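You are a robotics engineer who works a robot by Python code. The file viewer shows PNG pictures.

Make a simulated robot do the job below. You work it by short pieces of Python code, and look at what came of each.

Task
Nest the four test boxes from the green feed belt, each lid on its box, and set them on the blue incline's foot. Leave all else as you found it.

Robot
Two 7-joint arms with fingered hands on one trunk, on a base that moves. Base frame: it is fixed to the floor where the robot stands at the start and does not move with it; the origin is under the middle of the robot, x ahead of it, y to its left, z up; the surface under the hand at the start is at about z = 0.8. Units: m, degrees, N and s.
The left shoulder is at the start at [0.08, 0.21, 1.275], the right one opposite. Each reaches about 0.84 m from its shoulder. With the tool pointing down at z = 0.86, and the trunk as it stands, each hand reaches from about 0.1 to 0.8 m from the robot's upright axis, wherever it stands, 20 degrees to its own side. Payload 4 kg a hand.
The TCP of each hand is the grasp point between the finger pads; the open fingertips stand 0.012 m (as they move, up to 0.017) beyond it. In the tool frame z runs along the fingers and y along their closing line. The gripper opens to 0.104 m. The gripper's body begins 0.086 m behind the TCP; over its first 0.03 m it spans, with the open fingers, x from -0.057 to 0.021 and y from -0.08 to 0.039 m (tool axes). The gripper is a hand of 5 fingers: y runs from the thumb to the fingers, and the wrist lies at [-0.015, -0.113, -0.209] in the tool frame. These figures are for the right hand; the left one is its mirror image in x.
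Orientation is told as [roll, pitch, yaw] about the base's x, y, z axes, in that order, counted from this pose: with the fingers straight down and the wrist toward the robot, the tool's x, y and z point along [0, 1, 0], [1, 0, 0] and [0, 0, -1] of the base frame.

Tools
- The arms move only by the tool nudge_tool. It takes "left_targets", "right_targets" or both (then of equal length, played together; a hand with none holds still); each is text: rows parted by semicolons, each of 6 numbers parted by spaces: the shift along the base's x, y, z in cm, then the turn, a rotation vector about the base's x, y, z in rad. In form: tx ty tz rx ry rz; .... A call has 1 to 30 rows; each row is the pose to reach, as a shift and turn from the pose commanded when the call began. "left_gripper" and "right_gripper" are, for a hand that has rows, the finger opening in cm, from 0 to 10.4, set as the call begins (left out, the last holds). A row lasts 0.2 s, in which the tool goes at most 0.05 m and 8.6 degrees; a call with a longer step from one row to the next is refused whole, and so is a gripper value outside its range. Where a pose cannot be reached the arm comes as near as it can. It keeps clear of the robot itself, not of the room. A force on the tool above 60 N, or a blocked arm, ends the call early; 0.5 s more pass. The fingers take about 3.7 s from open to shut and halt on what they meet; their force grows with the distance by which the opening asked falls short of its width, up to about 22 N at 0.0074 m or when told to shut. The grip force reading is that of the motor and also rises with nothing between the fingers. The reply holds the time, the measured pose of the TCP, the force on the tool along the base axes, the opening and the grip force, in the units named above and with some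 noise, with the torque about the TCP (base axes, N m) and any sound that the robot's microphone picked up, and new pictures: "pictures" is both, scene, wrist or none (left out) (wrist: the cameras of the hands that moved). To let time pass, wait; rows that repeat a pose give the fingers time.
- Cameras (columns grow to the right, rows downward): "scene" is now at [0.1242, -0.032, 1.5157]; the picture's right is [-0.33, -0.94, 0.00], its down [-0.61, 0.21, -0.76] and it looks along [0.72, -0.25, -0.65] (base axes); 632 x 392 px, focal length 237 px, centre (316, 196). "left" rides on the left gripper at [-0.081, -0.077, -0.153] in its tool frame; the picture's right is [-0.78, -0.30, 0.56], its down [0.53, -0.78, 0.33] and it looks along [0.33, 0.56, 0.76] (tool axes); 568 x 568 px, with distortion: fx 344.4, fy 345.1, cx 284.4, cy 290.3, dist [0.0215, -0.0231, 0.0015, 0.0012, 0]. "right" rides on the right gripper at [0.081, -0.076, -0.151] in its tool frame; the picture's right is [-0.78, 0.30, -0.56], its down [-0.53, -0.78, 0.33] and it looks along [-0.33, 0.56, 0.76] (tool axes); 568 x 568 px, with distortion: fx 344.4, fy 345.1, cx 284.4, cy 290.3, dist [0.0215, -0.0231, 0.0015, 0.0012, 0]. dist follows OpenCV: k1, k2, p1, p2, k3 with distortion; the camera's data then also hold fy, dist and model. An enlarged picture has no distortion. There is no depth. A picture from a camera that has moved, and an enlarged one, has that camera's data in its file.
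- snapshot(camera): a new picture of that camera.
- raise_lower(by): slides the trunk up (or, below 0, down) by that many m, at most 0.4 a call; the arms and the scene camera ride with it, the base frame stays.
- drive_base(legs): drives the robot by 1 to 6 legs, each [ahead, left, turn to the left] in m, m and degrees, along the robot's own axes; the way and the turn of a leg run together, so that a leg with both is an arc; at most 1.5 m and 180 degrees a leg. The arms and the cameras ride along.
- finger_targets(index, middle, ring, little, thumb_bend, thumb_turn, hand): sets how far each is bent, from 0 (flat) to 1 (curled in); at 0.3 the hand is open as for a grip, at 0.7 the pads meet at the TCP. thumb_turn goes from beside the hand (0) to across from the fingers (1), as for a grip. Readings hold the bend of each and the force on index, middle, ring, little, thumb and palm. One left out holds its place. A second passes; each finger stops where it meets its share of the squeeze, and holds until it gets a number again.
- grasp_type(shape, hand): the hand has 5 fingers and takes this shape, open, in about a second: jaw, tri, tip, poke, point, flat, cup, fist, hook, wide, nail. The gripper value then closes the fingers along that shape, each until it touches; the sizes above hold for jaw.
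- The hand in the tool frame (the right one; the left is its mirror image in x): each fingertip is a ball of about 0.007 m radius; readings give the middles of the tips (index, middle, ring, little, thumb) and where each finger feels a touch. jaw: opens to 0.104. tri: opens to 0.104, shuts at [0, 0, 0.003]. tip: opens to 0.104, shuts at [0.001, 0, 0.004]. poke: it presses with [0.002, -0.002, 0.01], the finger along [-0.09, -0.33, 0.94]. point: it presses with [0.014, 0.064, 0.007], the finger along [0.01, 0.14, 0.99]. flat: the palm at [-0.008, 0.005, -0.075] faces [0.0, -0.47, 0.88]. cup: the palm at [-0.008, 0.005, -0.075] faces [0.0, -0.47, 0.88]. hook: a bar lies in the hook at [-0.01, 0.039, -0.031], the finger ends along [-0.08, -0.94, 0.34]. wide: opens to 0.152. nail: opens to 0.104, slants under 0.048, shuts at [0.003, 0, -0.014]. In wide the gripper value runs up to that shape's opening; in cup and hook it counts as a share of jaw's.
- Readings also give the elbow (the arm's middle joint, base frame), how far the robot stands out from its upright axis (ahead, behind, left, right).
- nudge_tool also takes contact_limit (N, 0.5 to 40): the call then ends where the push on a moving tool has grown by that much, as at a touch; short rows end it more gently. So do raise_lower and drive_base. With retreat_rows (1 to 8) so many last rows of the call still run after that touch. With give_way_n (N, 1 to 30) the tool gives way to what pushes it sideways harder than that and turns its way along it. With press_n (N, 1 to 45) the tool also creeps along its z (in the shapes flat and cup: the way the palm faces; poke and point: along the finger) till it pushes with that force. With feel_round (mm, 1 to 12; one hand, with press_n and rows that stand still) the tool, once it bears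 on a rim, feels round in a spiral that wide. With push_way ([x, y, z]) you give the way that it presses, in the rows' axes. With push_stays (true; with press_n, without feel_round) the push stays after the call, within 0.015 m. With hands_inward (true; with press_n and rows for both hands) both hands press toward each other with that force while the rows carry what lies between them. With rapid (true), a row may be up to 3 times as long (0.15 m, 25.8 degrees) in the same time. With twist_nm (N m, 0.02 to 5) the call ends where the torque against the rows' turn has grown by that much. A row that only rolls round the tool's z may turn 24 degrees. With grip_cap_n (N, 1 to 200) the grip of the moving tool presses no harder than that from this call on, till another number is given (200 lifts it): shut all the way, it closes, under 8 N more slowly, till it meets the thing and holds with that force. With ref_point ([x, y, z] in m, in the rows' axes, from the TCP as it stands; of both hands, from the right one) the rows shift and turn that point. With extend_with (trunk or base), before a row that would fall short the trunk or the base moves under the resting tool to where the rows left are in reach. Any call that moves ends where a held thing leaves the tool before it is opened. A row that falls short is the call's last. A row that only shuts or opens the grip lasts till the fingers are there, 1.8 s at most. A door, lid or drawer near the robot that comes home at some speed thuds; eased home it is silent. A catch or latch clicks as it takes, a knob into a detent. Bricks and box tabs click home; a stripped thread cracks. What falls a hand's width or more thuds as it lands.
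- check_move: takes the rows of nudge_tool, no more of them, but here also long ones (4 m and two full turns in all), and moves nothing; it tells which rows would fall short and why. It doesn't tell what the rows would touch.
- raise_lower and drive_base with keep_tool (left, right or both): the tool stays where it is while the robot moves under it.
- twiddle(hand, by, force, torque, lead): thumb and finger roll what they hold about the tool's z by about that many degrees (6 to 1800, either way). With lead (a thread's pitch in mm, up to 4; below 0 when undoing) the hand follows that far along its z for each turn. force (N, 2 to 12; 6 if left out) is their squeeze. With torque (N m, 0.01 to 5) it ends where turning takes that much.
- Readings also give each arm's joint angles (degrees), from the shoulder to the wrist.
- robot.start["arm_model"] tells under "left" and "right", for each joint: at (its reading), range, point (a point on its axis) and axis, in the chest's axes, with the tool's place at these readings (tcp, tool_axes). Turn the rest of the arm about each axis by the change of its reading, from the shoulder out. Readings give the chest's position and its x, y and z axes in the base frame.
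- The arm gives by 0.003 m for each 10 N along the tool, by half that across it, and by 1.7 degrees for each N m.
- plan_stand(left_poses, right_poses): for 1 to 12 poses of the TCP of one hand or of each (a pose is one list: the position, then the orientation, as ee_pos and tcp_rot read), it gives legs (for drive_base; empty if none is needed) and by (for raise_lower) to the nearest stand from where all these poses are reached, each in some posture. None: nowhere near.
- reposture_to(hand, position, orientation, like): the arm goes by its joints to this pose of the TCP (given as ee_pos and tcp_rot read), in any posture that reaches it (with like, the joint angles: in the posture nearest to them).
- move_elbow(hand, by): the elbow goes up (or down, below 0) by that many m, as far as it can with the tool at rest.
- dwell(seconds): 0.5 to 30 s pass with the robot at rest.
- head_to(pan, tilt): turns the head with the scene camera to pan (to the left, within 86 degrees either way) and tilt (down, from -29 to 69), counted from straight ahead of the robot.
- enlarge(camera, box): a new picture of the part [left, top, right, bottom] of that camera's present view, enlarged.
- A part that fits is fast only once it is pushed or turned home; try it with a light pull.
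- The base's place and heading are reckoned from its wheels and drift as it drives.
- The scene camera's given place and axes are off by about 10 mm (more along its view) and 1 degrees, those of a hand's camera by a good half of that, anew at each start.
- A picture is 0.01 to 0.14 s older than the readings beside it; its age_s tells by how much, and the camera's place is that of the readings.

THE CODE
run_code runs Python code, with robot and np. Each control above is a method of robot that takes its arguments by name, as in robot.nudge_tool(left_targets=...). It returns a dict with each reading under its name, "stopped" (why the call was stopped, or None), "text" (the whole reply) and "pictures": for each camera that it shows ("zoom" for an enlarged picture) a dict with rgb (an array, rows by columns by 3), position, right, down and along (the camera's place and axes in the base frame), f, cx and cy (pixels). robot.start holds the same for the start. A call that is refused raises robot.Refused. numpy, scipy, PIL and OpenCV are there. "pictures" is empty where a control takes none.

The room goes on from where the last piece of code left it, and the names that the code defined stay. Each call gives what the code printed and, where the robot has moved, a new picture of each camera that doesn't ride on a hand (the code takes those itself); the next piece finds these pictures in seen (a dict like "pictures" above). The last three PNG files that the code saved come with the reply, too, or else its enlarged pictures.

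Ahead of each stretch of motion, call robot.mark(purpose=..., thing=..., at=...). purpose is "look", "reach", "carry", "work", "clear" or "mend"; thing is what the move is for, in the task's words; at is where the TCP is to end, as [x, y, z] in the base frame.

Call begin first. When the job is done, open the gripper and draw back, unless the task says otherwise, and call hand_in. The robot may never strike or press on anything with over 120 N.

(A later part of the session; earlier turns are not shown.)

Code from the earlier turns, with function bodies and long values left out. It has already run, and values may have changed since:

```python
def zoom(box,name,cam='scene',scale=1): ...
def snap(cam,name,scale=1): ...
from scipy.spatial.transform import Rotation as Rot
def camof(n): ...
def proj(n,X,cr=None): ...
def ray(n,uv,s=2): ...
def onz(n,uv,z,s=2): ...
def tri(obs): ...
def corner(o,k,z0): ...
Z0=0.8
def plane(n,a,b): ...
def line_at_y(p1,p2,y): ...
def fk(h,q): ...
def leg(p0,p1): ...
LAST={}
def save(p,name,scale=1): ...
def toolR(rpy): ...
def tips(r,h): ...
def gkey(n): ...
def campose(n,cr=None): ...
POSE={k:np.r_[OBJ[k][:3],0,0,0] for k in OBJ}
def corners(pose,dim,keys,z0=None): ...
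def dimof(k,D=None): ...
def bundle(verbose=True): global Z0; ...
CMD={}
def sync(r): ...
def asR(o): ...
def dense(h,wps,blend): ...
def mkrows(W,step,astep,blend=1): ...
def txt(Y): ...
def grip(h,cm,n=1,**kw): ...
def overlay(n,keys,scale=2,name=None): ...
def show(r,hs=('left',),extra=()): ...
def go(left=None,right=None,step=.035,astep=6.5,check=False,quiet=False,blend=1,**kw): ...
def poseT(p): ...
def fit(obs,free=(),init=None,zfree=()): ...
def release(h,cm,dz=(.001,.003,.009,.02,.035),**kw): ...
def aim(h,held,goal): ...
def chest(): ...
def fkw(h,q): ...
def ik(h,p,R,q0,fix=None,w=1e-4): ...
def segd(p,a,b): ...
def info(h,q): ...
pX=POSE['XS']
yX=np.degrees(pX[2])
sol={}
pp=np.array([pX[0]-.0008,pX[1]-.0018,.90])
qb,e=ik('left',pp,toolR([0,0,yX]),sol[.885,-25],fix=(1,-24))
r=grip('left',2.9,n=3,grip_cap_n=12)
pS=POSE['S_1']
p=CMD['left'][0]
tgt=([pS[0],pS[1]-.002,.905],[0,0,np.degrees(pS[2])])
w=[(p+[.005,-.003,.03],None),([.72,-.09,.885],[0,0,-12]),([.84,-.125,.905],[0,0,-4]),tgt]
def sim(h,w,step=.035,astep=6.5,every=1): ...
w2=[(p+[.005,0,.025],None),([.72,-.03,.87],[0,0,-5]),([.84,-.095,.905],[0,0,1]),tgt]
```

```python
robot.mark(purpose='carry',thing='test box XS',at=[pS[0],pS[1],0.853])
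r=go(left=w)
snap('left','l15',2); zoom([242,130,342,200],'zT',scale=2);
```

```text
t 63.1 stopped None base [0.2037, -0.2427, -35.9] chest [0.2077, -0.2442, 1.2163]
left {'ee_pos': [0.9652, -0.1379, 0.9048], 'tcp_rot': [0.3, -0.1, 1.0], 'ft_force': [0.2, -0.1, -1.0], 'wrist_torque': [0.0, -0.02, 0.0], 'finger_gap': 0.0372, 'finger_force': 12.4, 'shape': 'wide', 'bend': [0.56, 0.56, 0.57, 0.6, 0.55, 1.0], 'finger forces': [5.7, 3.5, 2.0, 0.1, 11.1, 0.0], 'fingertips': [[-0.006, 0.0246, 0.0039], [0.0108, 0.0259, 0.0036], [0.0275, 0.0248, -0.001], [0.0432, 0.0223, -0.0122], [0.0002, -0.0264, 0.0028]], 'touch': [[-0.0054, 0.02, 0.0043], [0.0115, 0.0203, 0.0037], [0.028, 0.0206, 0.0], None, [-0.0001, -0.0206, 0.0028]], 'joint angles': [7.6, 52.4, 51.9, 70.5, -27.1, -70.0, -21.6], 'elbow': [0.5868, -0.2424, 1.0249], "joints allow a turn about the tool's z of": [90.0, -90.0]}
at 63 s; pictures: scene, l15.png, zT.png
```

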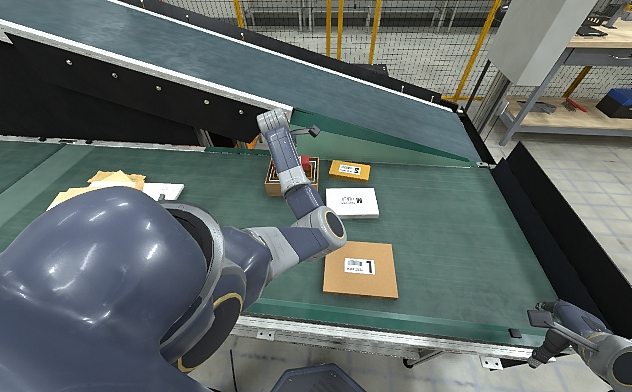

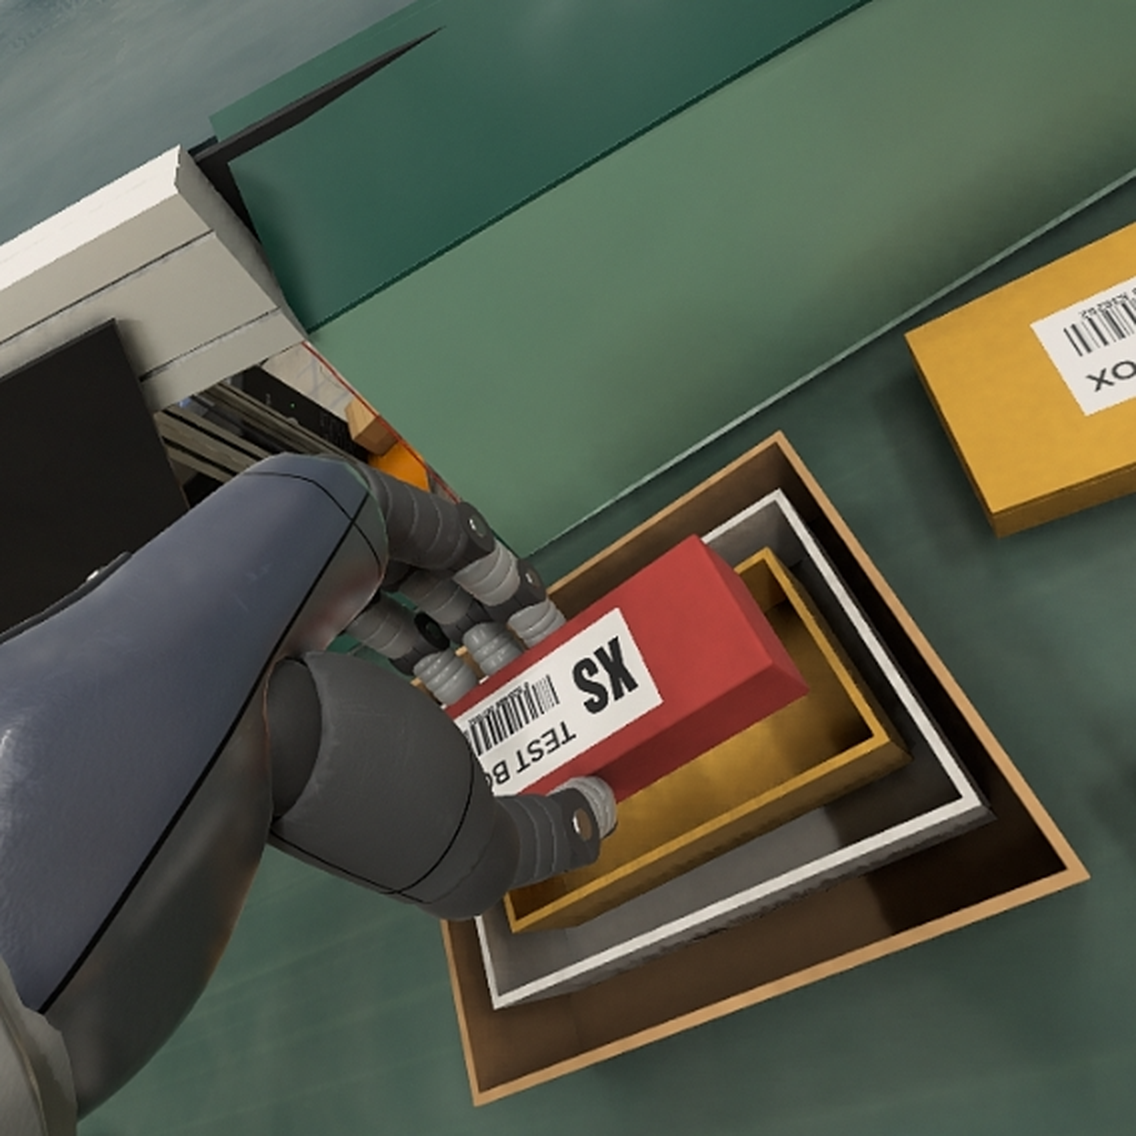

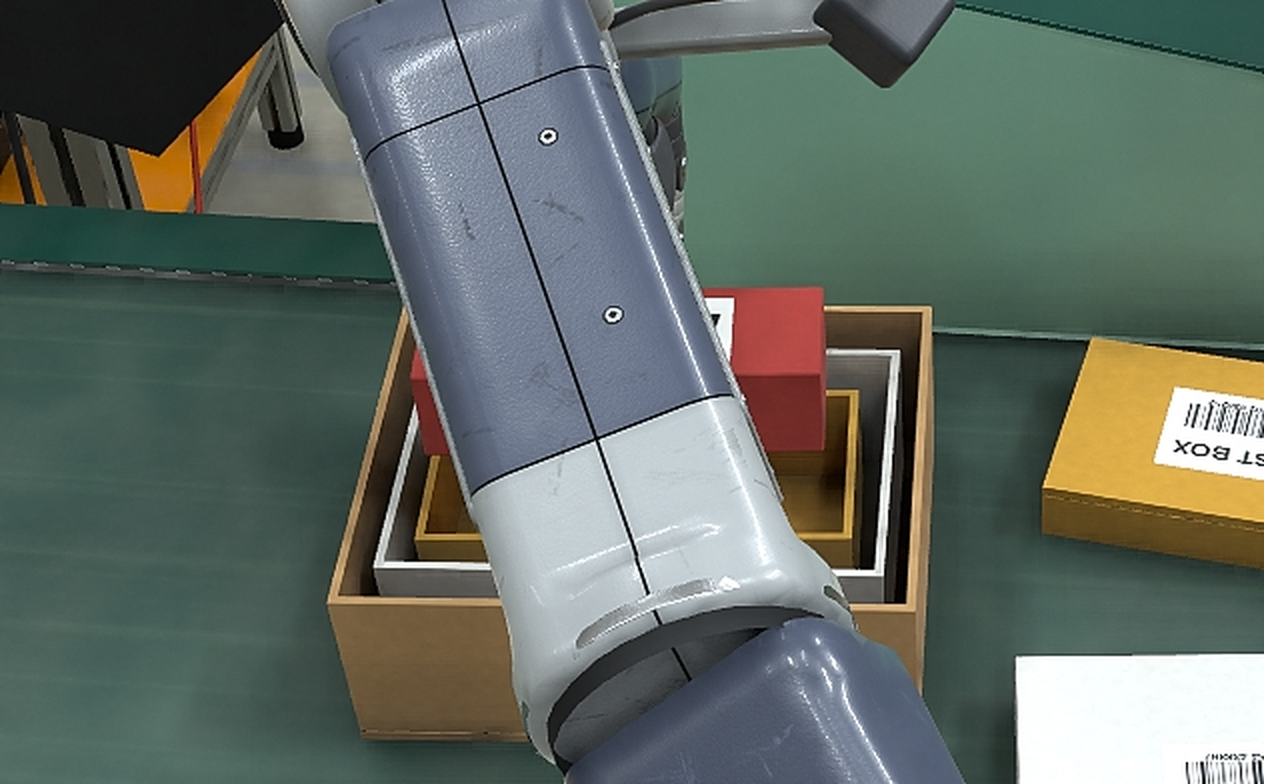

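```python
fit({'L_2':{'l15':dict(tFR=(780,430),tNR=(1090,878),tNL=(477,1106)),'zT':dict(tFR=(931,307),tNR=(916,611),tNL=(327,601),bNL=(362,739))},
 'M_1':{'l15':dict(tFR=(780,489),tNR=(981,804),tNL=(495,1010)),'zT':dict(tFR=(900,351),tNR=(884,576),tNL=(373,568))},
 'S_1':{'l15':dict(tFR=(767,547),tNR=(890,741),tNL=(513,933)),'zT':dict(tFR=(859,390),tNR=(853,541),tNL=(415,541))},
 'XS_h':{'l15':dict(tFR=(695,535),tNR=(774,663),bNR=(808,692)),'zT':dict(tFR=(823,287),tNR=(820,375),bNR=(823,451),tNL=(411,379),bNL=(425,455))},
 'Sl':{'l15':dict(tFL=(905,335),tNL=(991,514),bNL=(999,539)),'zT':dict(tFL=(1091,339),tNL=(1043,488),bNL=(1043,532))}},free=['S_1','M_1','XS_h'],init={'XS_h':[.963,-.136,0,.074,0,0]})
```

```text
[('L_2', 'l15', 1.8), ('L_2', 'zT', 1.7), ('M_1', 'l15', 0.7), ('M_1', 'zT', 0.6), ('S_1', 'l15', 0.8), ('S_1', 'zT', 1.0), ('XS_h', 'l15', 1.5), ('XS_h', 'zT', 1.0), ('Sl', 'l15', 1.6), ('Sl', 'zT', 1.0)]
L_2 [ 0.9571 -0.1399  0.0001] rpy [ 0.01 -0.01 -0.16] sd [0.0006 0.0006 0.0002] [0.05 0.06 0.11]
M_1 [ 0.9609 -0.1394  0.0042] rpy [-0.08  0.36 -0.43] sd [0.0007 0.0007 0.0004] [0.28 0.36 0.15]
S_1 [ 0.9652 -0.1367  0.008 ] rpy [ 0.42 -0.41  1.19] sd [0.0008 0.0007 0.0005] [0.37 0.54 0.21]
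XS_h [ 0.9629 -0.1349  0.0732] rpy [ 1.   -0.86  2.66] sd [0.0008 0.0006 0.0007] [0.36 0.56 0.4 ]
Sl [ 1.0073 -0.3485 -0.0001] rpy [ -0.03   0.   -12.29] sd [0.0007 0.0006 0.0002] [0.06 0.06 0.17]
at 63 s; pictures: none, as the robot has not moved
```

```python
pS=POSE['S_1']
pt,Rt=aim('left',POSE['XS_h'],[pS[0]-.0015,pS[1],pS[2]-.008,.022,0,0]); print(pt)
r=go(left=[(pt+[0,0,.036],Rt),(pt+[0,0,.009],Rt)],step=.014)
e=CMD['left'][0]-r['left_ee_pos']; print(e); e[2]=0
r=go(left=[(pt+e*.7,Rt)],step=.003,contact_limit=5,blend=0)
assert r['left_ee_pos'][2]<.859
robot.mark(purpose='clear',thing='test box XS',at=list(CMD['left'][0]+[0,0,.035]))
r=release('left',5.2,dz=(.002,.004,.009,.02,.035))
snap('left','l16',2); zoom([242,130,342,200],'zU',scale=2);
```

```text
[ 0.9664 -0.1392  0.8536]
t 64.7 stopped None base [0.2037, -0.2427, -35.9] chest [0.2078, -0.2441, 1.2163]
left {'ee_pos': [0.9675, -0.1398, 0.8627], 'tcp_rot': [-0.6, 0.8, -1.0], 'ft_force': [-0.9, 1.1, -1.5], 'wrist_torque': [0.01, -0.02, 0.02], 'finger_gap': 0.0372, 'finger_force': 12.2, 'shape': 'wide', 'bend': [0.56, 0.56, 0.57, 0.6, 0.55, 1.0], 'finger forces': [5.8, 3.4, 2.1, 0.1, 11.2, 0.1], 'fingertips': [[-0.006, 0.0246, 0.0039], [0.0108, 0.0259, 0.0036], [0.0275, 0.0248, -0.001], [0.0432, 0.0223, -0.0122], [0.0002, -0.0264, 0.0028]], 'touch': [[-0.0055, 0.0209, 0.0044], [0.0105, 0.0203, 0.0039], [0.0282, 0.0205, -0.0001], None, [-0.0002, -0.0204, 0.0029]], 'joint angles': [9.1, 49.7, 52.8, 65.9, -23.5, -65.3, -23.4], 'elbow': [0.5823, -0.2358, 1.0116], "joints allow a turn about the tool's z of": [80.0, -90.0]}
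[-0.0011  0.0006 -0.0001]
t 65.7 stopped None base [0.2037, -0.2427, -35.9] chest [0.2071, -0.2446, 1.2159]
left {'ee_pos': [0.9666, -0.1386, 0.8552], 'tcp_rot': [-0.6, 0.5, -1.0], 'ft_force': [0.1, -0.7, 1.1], 'wrist_torque': [-0.02, -0.02, 0.03], 'finger_gap': 0.0372, 'finger_force': 12.3, 'shape': 'wide', 'bend': [0.56, 0.56, 0.57, 0.6, 0.55, 1.0], 'finger forces': [5.8, 6.5, 2.0, 0.0, 13.7, 0.0], 'fingertips': [[-0.006, 0.0246, 0.0039], [0.0108, 0.0259, 0.0036], [0.0275, 0.0248, -0.001], [0.0432, 0.0223, -0.0122], [0.0002, -0.0264, 0.0028]], 'touch': [[-0.0063, 0.0208, 0.0047], [0.0106, 0.024, 0.0053], [0.0282, 0.0198, -0.0004], None, [-0.0007, -0.0229, 0.003]], 'joint angles': [9.2, 48.9, 53.0, 65.2, -23.0, -64.0, -23.4], 'elbow': [0.5809, -0.2289, 1.0073], "joints allow a turn about the tool's z of": [80.0, -90.0]}
t 67.1 stopped None base [0.2036, -0.2427, -35.9] chest [0.2068, -0.2447, 1.2147]
left {'ee_pos': [0.9674, -0.1386, 0.886], 'tcp_rot': [-0.6, 0.6, -1.0], 'ft_force': [0.0, 0.8, 0.6], 'wrist_torque': [0.0, 0.0, -0.02], 'finger_gap': 0.0528, 'finger_force': 0.0, 'shape': 'wide', 'bend': [0.5, 0.5, 0.5, 0.5, 0.5, 1.0], 'finger forces': [0.0, 0.0, 0.0, 0.1, 0.0, 0.0], 'fingertips': [[-0.0058, 0.0325, 0.0045], [0.0117, 0.0331, 0.0038], [0.0268, 0.0335, -0.0003], [0.0436, 0.0347, -0.0126], [0.0004, -0.0354, 0.003]], 'joint angles': [8.8, 52.3, 53.2, 67.5, -25.3, -68.4, -24.1], 'elbow': [0.5898, -0.237, 1.0209], "joints allow a turn about the tool's z of": [80.0, -90.0]}
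at 67 s; pictures: scene, l16.png, zU.png
```

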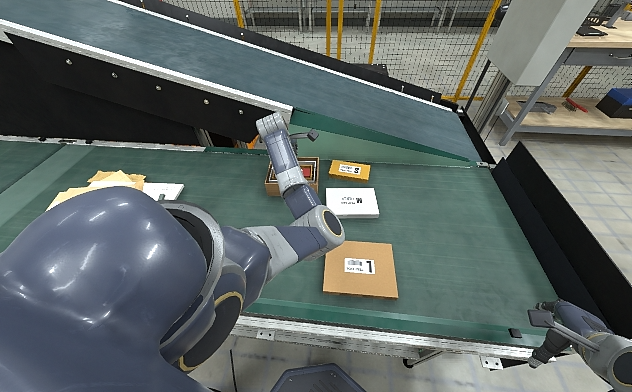

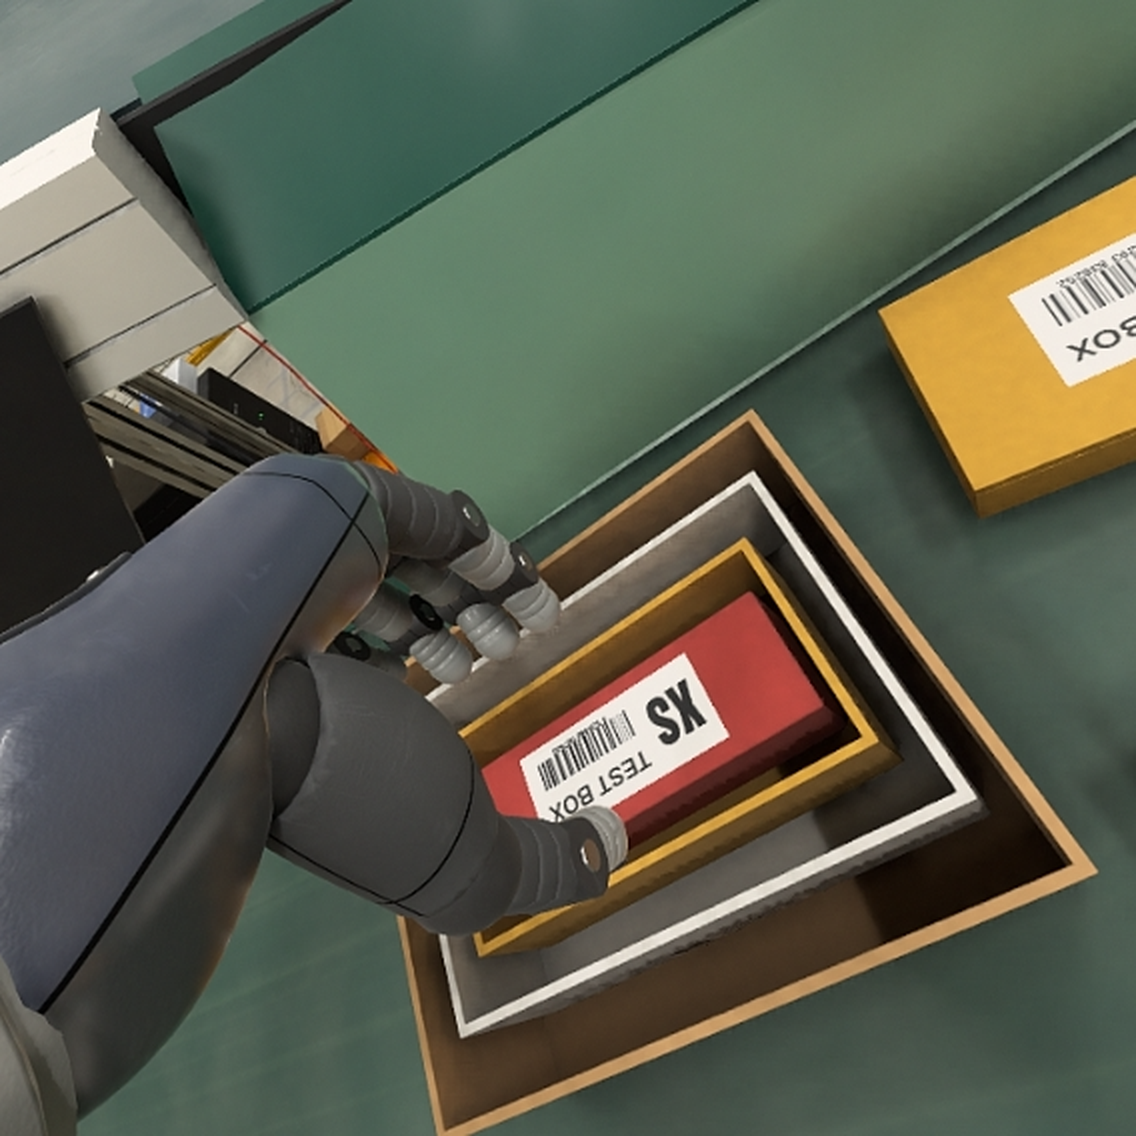

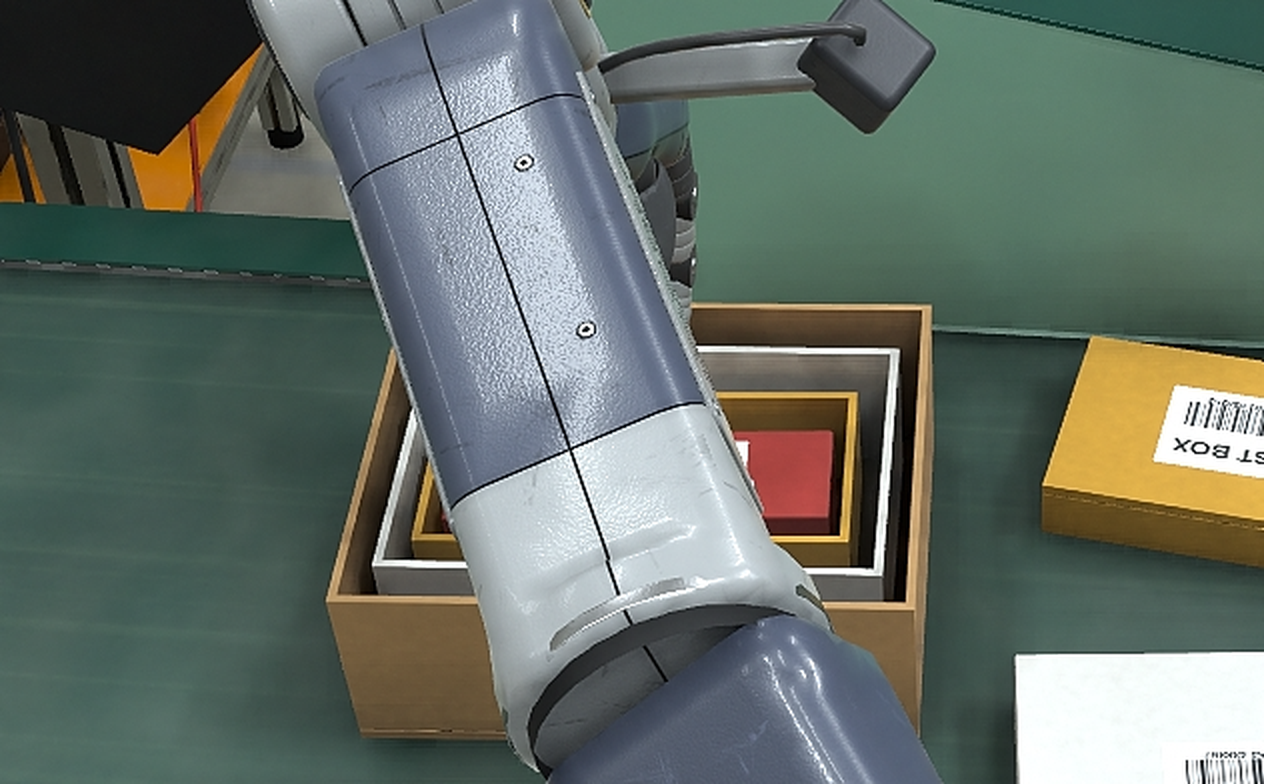

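```python
fit({'L_2':{'l16':dict(tFR=(752,408),tNR=(1098,872)),'zU':dict(tFR=(931,305),tNR=(915,609),tNL=(326,599),bNL=(361,737))},
 'M_1':{'l16':dict(tFR=(755,471),tNR=(977,798),tNL=(462,1038)),'zU':dict(tFR=(899,349),tNR=(883,574),tNL=(372,566))},
 'S_1':{'l16':dict(tFR=(746,537),tNR=(879,739),tNL=(479,957)),'zU':dict(tFR=(858,392),tNR=(850,542),tNL=(412,541))},
 'Sl':{'l16':dict(tFL=(878,312),tNL=(973,492),bNL=(982,519)),'zU':dict(tFL=(1090,337),tNL=(1042,486),bNL=(1042,530))}},free=['S_1','M_1'])
for uv in [(540,530),(1136,125)]: print(onz('l16',uv,Z0+.003))
pa=plane('l16',(250,315),(755,0)); pb=plane('zM',(612,107),(1264,243))
print([line_at_y(pa,pb,y) for y in(-.15,-.35)])
print(tri([('l16',(250,315),2),('zM',(610,107),2),('l4',(366,370),2)]),tri([('l16',(155,127),2),('l4',(302,220),2),('l15',(229,163),2),('zM',(654,6),2)]))
pl=POSE['Sl']; yl=np.degrees(pl[2])
go(left=[([pl[0]-.001,pl[1]-.002,.86],[0,0,yl]),([pl[0]-.001,pl[1]-.002,.82],None)],check=True)
```

```text
[('L_2', 'l16', 0.3), ('L_2', 'zU', 1.3), ('M_1', 'l16', 1.1), ('M_1', 'zU', 0.8), ('S_1', 'l16', 1.2), ('S_1', 'zU', 1.0), ('Sl', 'l16', 2.0), ('Sl', 'zU', 1.0)]
L_2 [ 0.9571 -0.14    0.0001] rpy [ 0.02 -0.   -0.15] sd [0.0006 0.0006 0.0002] [0.06 0.06 0.13]
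M_1 [ 0.9605 -0.1398  0.0039] rpy [-0.34  0.5  -0.53] sd [0.0007 0.0007 0.0005] [0.29 0.36 0.14]
S_1 [ 0.9631 -0.1369  0.0078] rpy [0.21 0.37 0.81] sd [0.0008 0.0007 0.0005] [0.37 0.55 0.2 ]
Sl [ 1.0074 -0.3485 -0.0001] rpy [ -0.04   0.01 -12.22] sd [0.0006 0.0006 0.0002] [0.06 0.06 0.17]
[ 1.0903 -0.1246  0.8028]
[ 1.0761 -0.3887  0.8028]
[array([ 1.1132, -0.15  ,  0.9431]), array([ 1.1   , -0.35  ,  0.9045])]
(array([ 1.1191, -0.1163,  0.9473]), [array([0.6, 1.1]), array([ 0.4, -0.5]), array([-0.4, -0. ])]) (array([ 1.1288, -0.1421,  0.9953]), [array([-0.6,  1.7]), array([0.1, 1.7]), array([0.6, 4. ]), array([ 3.1, -3. ])])
10 ['every row is in reach']
at 67 s; pictures: scene
```

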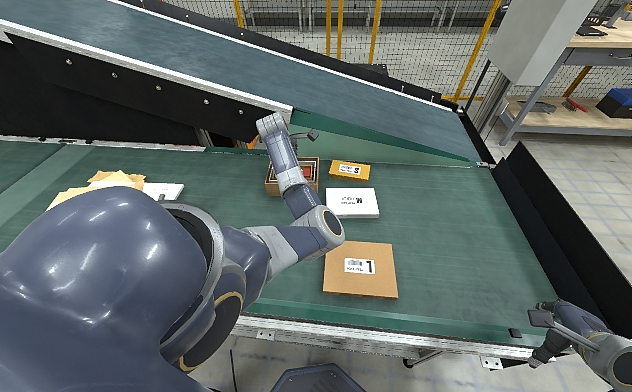

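```python
print('XS top',tri([('l16',(751,591),2),('zU',(833,431),2)]),tri([('l16',(826,705),2),('zU',(829,518),2)]))
pS=POSE['S_1']
robot.mark(purpose='work',thing='test box S',at=[pS[0],-.194,.8545])
r=go(left=[([pS[0],-.175,.868],[0,0,0]),([pS[0],-.186,.8545],[0,0,0])],step=.014,left_gripper=3.2)
print(tips(r,'left'))
snap('left','l17',2); zoom([242,130,342,200],'zV',scale=2);
```

```text
XS top (array([ 0.9849, -0.1984,  0.8436]), [array([ 0., -0.]), array([-0., -0.])]) (array([ 0.9438, -0.1994,  0.843 ]), [array([-0.3,  0.2]), array([0.3, 0. ])])
t 68.8 stopped None base [0.2037, -0.2427, -35.9] chest [0.2065, -0.2445, 1.2148]
left {'ee_pos': [0.9635, -0.1864, 0.8562], 'tcp_rot': [-0.1, -0.3, 0.2], 'ft_force': [0.2, -0.2, 2.3], 'wrist_torque': [0.03, -0.03, 0.01], 'finger_gap': 0.0305, 'finger_force': 0.2, 'shape': 'wide', 'bend': [0.57, 0.58, 0.58, 0.58, 0.58, 1.0], 'finger forces': [0.4, 1.4, 0.0, 0.0, 0.1, 0.1], 'fingertips': [[-0.0062, 0.023, 0.0049], [0.0098, 0.0237, 0.0024], [0.0263, 0.0248, 0.0003], [0.0426, 0.0261, -0.0123], [0.0002, -0.024, 0.0031]], 'touch': [None, [0.0065, 0.0215, 0.0099], None, None, None], 'joint angles': [2.5, 48.4, 52.8, 66.1, -27.5, -62.0, -15.5], 'elbow': [0.5652, -0.2513, 1.0062], "joints allow a turn about the tool's z of": [80.0, -80.0]}
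[[ 0.9865 -0.1925  0.8514]
 [ 0.9872 -0.1765  0.8539]
 [ 0.9882 -0.16    0.856 ]
 [ 0.9894 -0.1437  0.8686]
 [ 0.9395 -0.1863  0.853 ]]
at 69 s; pictures: scene, l17.png, zV.png
```

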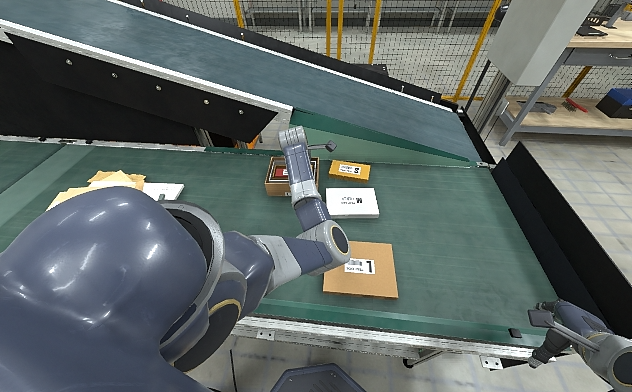

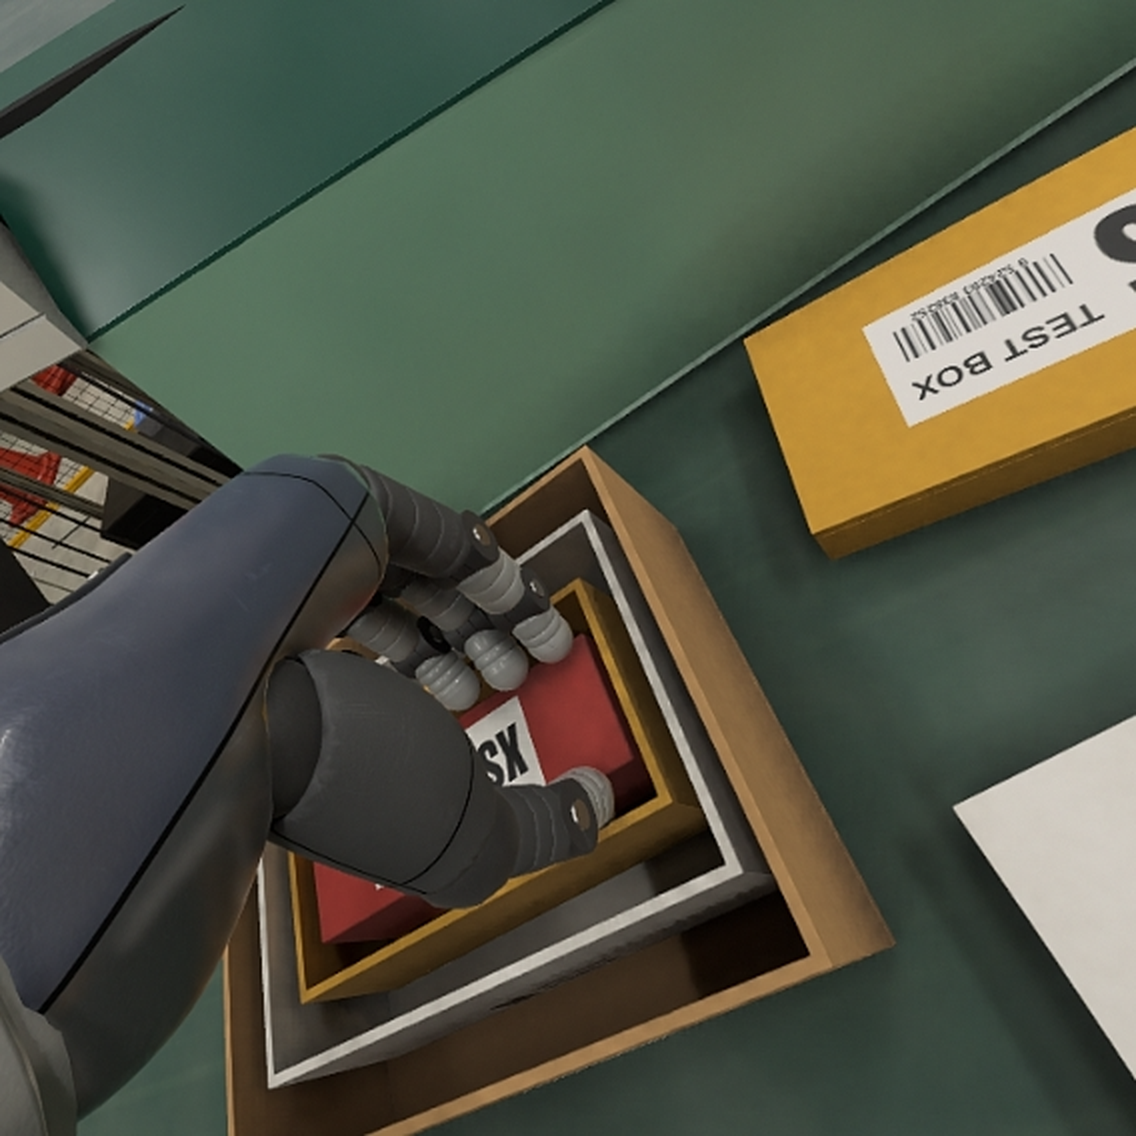

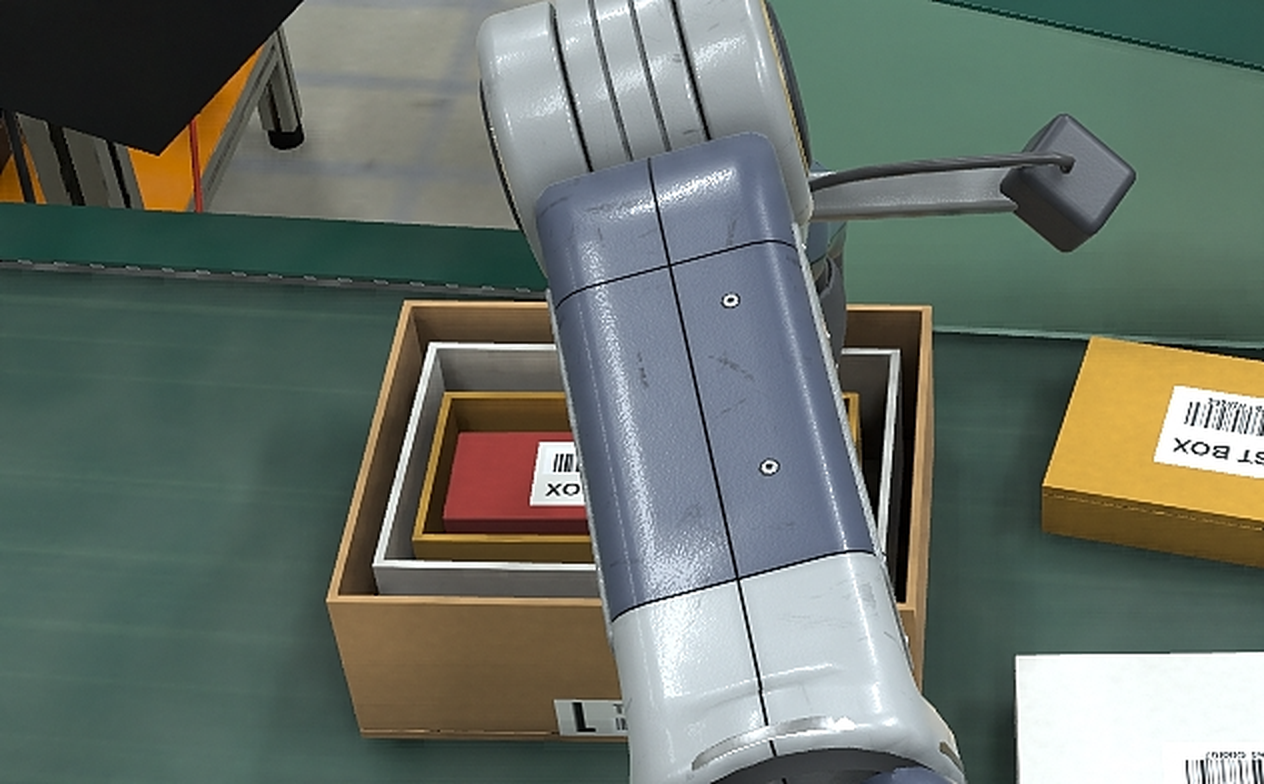

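```python
r=go(left=[([pS[0],-.188,.8558],None),([pS[0],-.1945,.8558],None)],step=.003,blend=0)
snap('left','l18',2); zoom([242,130,342,200],'zW',scale=2);
```

```text
t 69.8 stopped None base [0.2036, -0.2427, -35.9] chest [0.2064, -0.2445, 1.2147]
left {'ee_pos': [0.9631, -0.1936, 0.8566], 'tcp_rot': [0.0, -0.3, 0.1], 'ft_force': [0.2, 2.0, 2.3], 'wrist_torque': [0.01, -0.03, 0.03], 'finger_gap': 0.0323, 'finger_force': 0.0, 'shape': 'wide', 'bend': [0.58, 0.58, 0.58, 0.58, 0.58, 1.0], 'finger forces': [0.4, 1.9, 0.0, 0.0, 0.0, 0.0], 'fingertips': [[-0.0066, 0.0232, 0.0046], [0.0105, 0.0228, 0.0039], [0.0263, 0.0248, 0.0003], [0.0426, 0.0261, -0.0123], [0.0002, -0.024, 0.0031]], 'touch': [[-0.0105, 0.0222, 0.0082], [0.0078, 0.0209, 0.0118], None, None, None], 'joint angles': [1.6, 48.5, 52.5, 65.9, -28.3, -61.9, -14.1], 'elbow': [0.5632, -0.2536, 1.0062], "joints allow a turn about the tool's z of": [80.0, -80.0]}
at 70 s; pictures: scene, l18.png, zW.png
```

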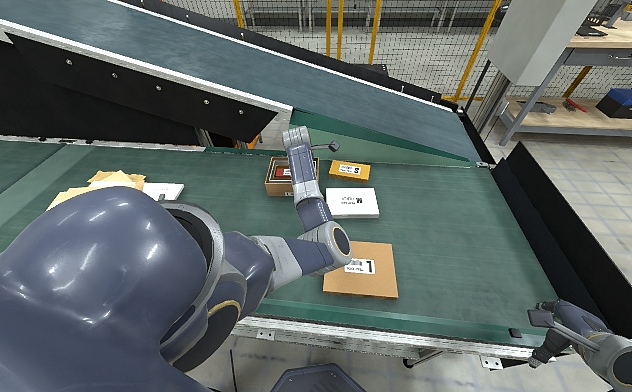

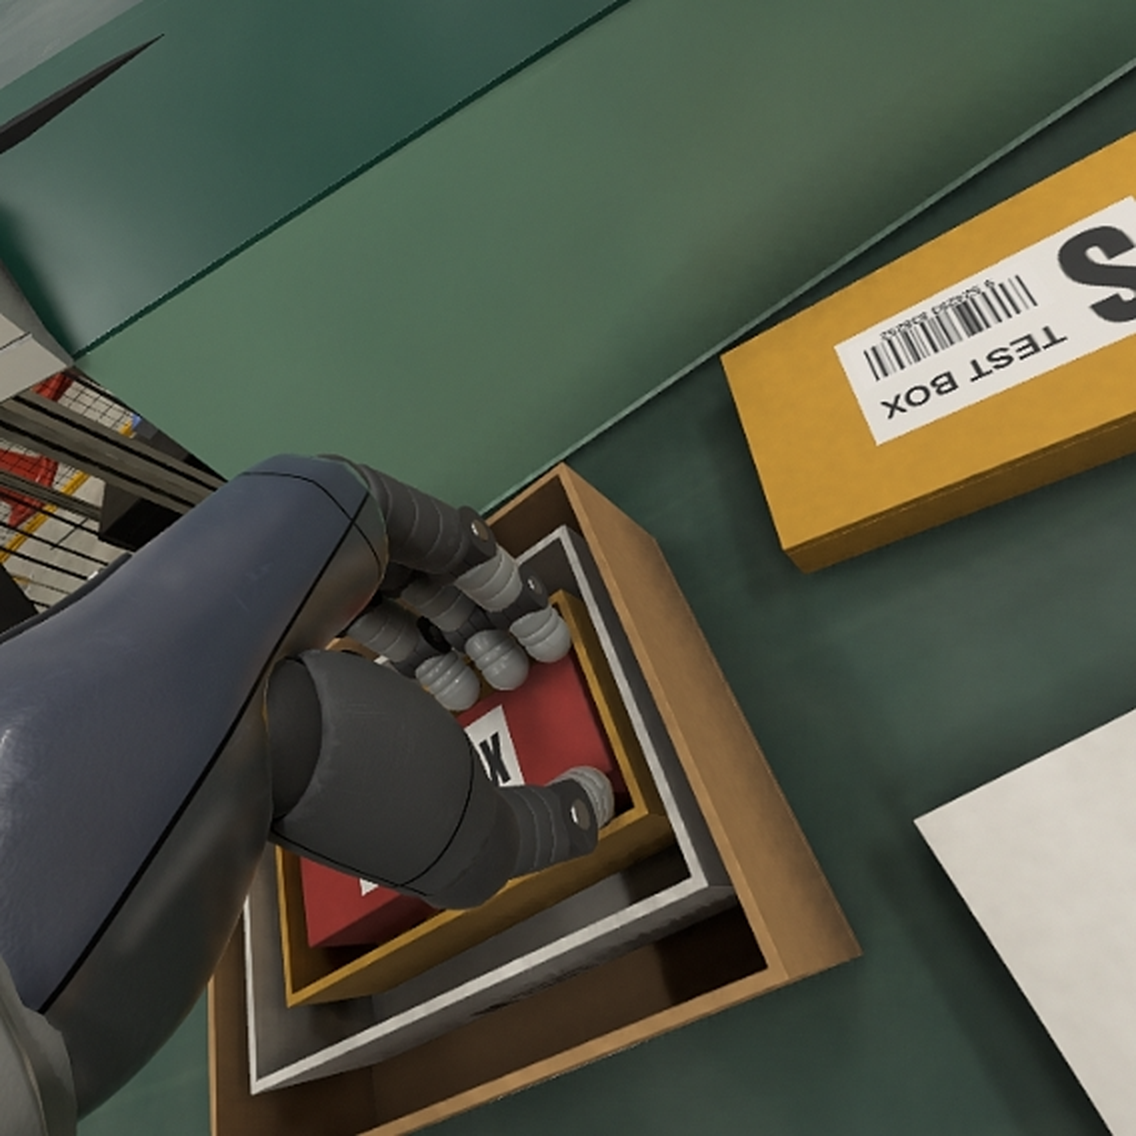

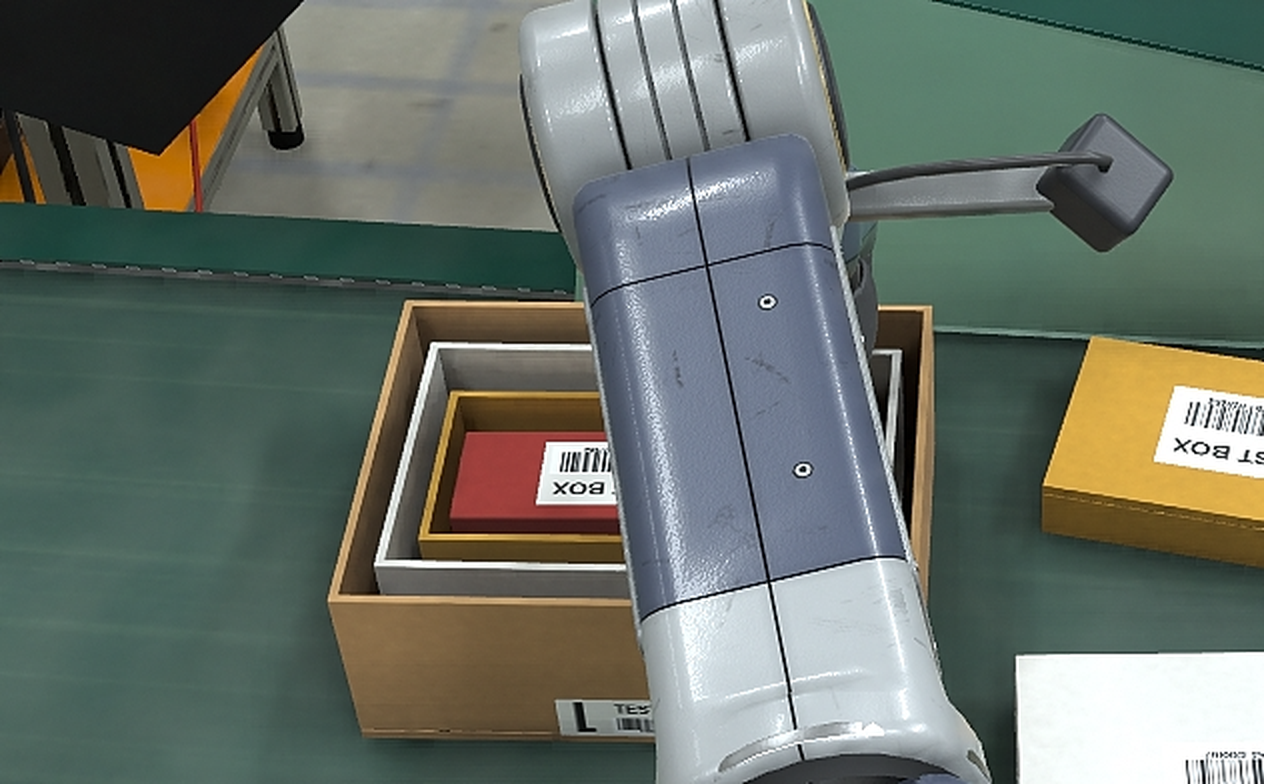

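```python
r=robot.nudge_tool(left_targets='0 -0.12 0 0 0 0; 0 -0.12 0.4 0 0 0; 0 -0.1 1.8 0 0 0')
CMD['left']=(CMD['left'][0]+[0,-.001,.018],CMD['left'][1])
pl=POSE['Sl']; yl=np.degrees(pl[2])
robot.mark(purpose='reach',thing='lid of test box S',at=[pl[0],pl[1],.82])
r=go(left=[([.97,-.215,.885],None),([.995,-.305,.88],[0,0,-9]),([pl[0]-.001,pl[1]-.002,.858],[0,0,yl])],step=.022,left_gripper=9.2)
snap('left','l19',2); zoom([242,130,342,200],'zX',scale=2); overlay('l19',['Sl','Ml'])
```

```text
t 73.1 stopped None base [0.2037, -0.2427, -35.9] chest [0.2071, -0.2451, 1.2142]
left {'ee_pos': [1.0062, -0.3495, 0.8577], 'tcp_rot': [0.0, 0.1, -12.2], 'ft_force': [-0.4, -0.1, 0.7], 'wrist_torque': [0.02, 0.03, 0.02], 'finger_gap': 0.0934, 'finger_force': 0.0, 'shape': 'wide', 'bend': [0.35, 0.35, 0.35, 0.35, 0.33, 0.98], 'finger forces': [0.1, 0.0, 0.0, 0.0, 0.1, 0.1], 'fingertips': [[-0.0062, 0.0521, 0.0041], [0.0109, 0.0529, 0.0036], [0.0281, 0.0534, 0.0014], [0.0429, 0.0528, -0.0168], [0.0, -0.0541, 0.003]], 'joint angles': [1.9, 61.3, 45.7, 36.9, -36.0, -52.1, -4.4], 'elbow': [0.5977, -0.2737, 1.0598], "joints allow a turn about the tool's z of": [40.0, -40.0]}
l19 Sl {'tFL': (418, 725), 'tFR': (750, 503), 'tNL': (465, 949), 'tNR': (896, 730), 'bFL': (455, 734), 'bFR': (772, 529), 'bNL': (506, 944), 'bNR': (910, 743)}
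l19 Ml {'tFR': (1107, 841), 'tNL': (689, 1101), 'bFR': (1103, 844), 'bNR': (885, 816)}
at 73 s; pictures: scene, l19.png, zX.png
```

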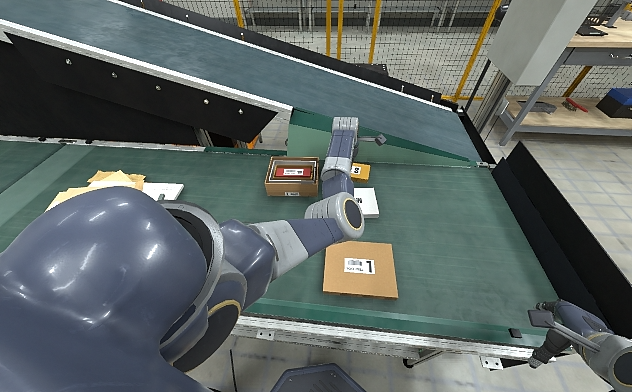

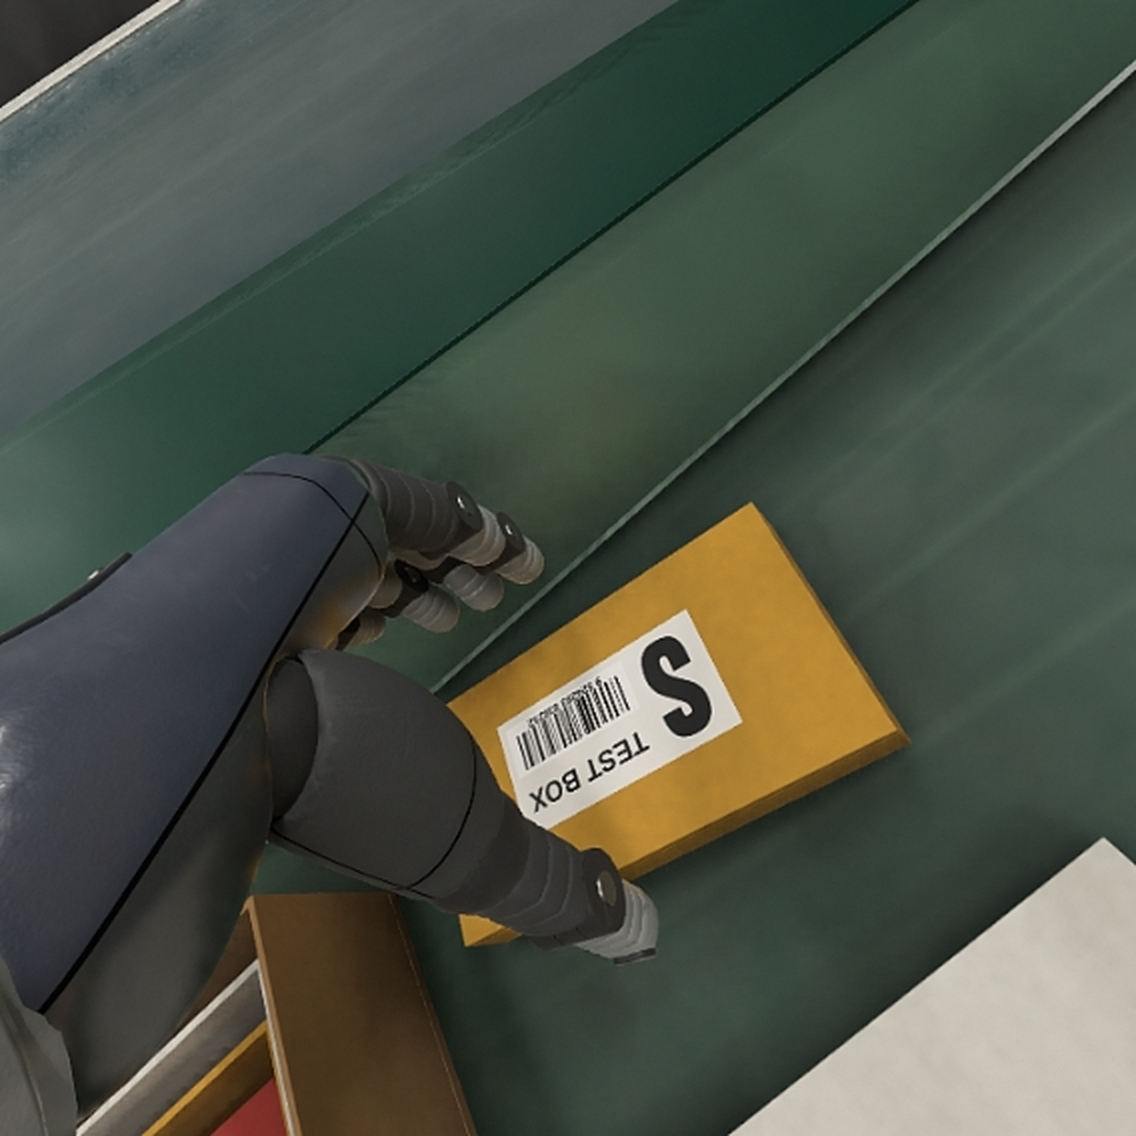

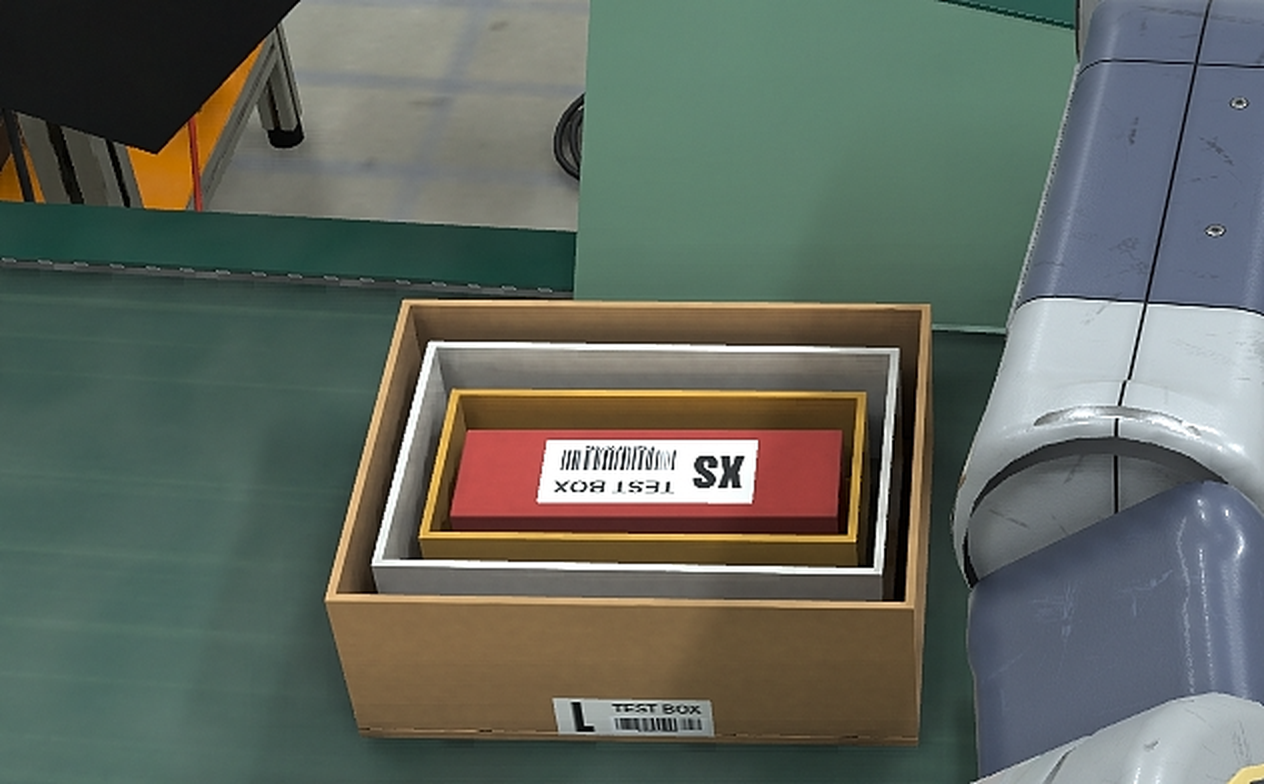

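```python
POSE['M_1'][3:]=[.004,0,0]; POSE['S_1'][3:]=[.008,0,0]; POSE['L_2'][3:]=0
fit({'L_2':{'zX':dict(tFL=(403,299),tFR=(930,305),tNR=(914,609),tNL=(325,599),bNL=(360,737),bNR=(917,745)),'l19':dict(tFR=(251,896))},
 'M_1':{'zX':dict(tFL=(428,341),tFR=(899,348),tNR=(883,574),tNL=(372,565))},
 'S_1':{'zX':dict(tFL=(451,390),tFR=(866,392),tNR=(856,543),tNL=(419,540))},
 'Sl':{'l19':dict(tFR=(751,501),tNR=(896,727),tNL=(465,947),bNR=(910,741))},'Ml':{'l19':dict(tFR=(1103,837))}})
pl=POSE['Sl']; yl=np.degrees(pl[2])
r=go(left=[([pl[0]-.0004,pl[1]-.002,.8205],[0,0,yl])],step=.013)
r=grip('left',6.8,n=3,grip_cap_n=9)
snap('left','l20',2);
```

```text
[('L_2', 'zX', 1.4), ('L_2', 'l19', 0.3), ('M_1', 'zX', 0.6), ('S_1', 'zX', 0.9), ('Sl', 'l19', 0.7), ('Ml', 'l19', 0.1)]
L_2 [ 0.9562 -0.1403  0.    ] rpy [ 0.01  0.   -0.17] sd [0.0007 0.0008 0.0002] [0.06 0.06 0.14]
M_1 [ 0.9607 -0.1399  0.004 ] rpy [ 0.01  0.   -0.41] sd [0.0008 0.0009 0.0002] [0.06 0.06 0.18]
S_1 [ 0.9623 -0.1399  0.008 ] rpy [ 0.  -0.   0.4] sd [0.0008 0.0009 0.0002] [0.06 0.06 0.23]
Sl [ 1.0073 -0.349  -0.0001] rpy [ -0.04   0.01 -12.19] sd [0.0005 0.0005 0.0002] [0.06 0.06 0.14]
Ml [ 0.8501 -0.3456 -0.    ] rpy [-0.    0.    1.97] sd [0.0006 0.0006 0.0002] [0.06 0.06 0.22]
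t 74.4 stopped None base [0.2037, -0.2427, -35.9] chest [0.2071, -0.245, 1.2142]
left {'ee_pos': [1.0076, -0.3501, 0.821], 'tcp_rot': [-0.1, 0.0, -12.1], 'ft_force': [-0.8, -0.6, 0.1], 'wrist_torque': [0.0, -0.01, 0.02], 'finger_gap': 0.0933, 'finger_force': 0.1, 'shape': 'wide', 'bend': [0.35, 0.35, 0.35, 0.35, 0.33, 0.98], 'finger forces': [0.0, 0.0, 0.0, 0.1, 0.0, 0.0], 'fingertips': [[-0.0062, 0.0521, 0.0041], [0.0109, 0.0529, 0.0036], [0.0281, 0.0534, 0.0014], [0.0429, 0.0528, -0.0168], [0.0, -0.0541, 0.003]], 'joint angles': [4.1, 60.1, 44.9, 30.2, -36.7, -45.9, -1.8], 'elbow': [0.6004, -0.2656, 1.054], "joints allow a turn about the tool's z of": [40.0, -30.0]}
t 75.7 stopped None base [0.2037, -0.2427, -35.9] chest [0.2071, -0.245, 1.2142]
left {'ee_pos': [1.0072, -0.3502, 0.8209], 'tcp_rot': [-0.1, 0.0, -12.2], 'ft_force': [0.5, 1.1, 0.2], 'mean force': [0.09, -0.14, 0.1], 'wrist_torque': [-0.03, 0.0, -0.02], 'finger_gap': 0.0788, 'finger_force': 8.3, 'shape': 'wide', 'bend': [0.41, 0.41, 0.41, 0.47, 0.39, 0.98], 'finger forces': [5.1, 2.6, 0.6, 0.1, 7.9, 0.0], 'fingertips': [[-0.006, 0.0444, 0.0034], [0.0113, 0.0459, 0.0048], [0.0283, 0.0447, 0.0007], [0.0418, 0.04, -0.0117], [-0.0008, -0.0476, 0.0044]], 'touch': [[-0.0061, 0.0384, 0.004], [0.0112, 0.0389, 0.0043], [0.0277, 0.0386, 0.0002], None, [-0.0008, -0.0413, 0.0022]], 'joint angles': [4.1, 60.1, 44.9, 30.3, -36.7, -45.9, -1.8], 'elbow': [0.6004, -0.2656, 1.054], "joints allow a turn about the tool's z of": [40.0, -30.0]}
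at 76 s; pictures: scene, l20.png
```

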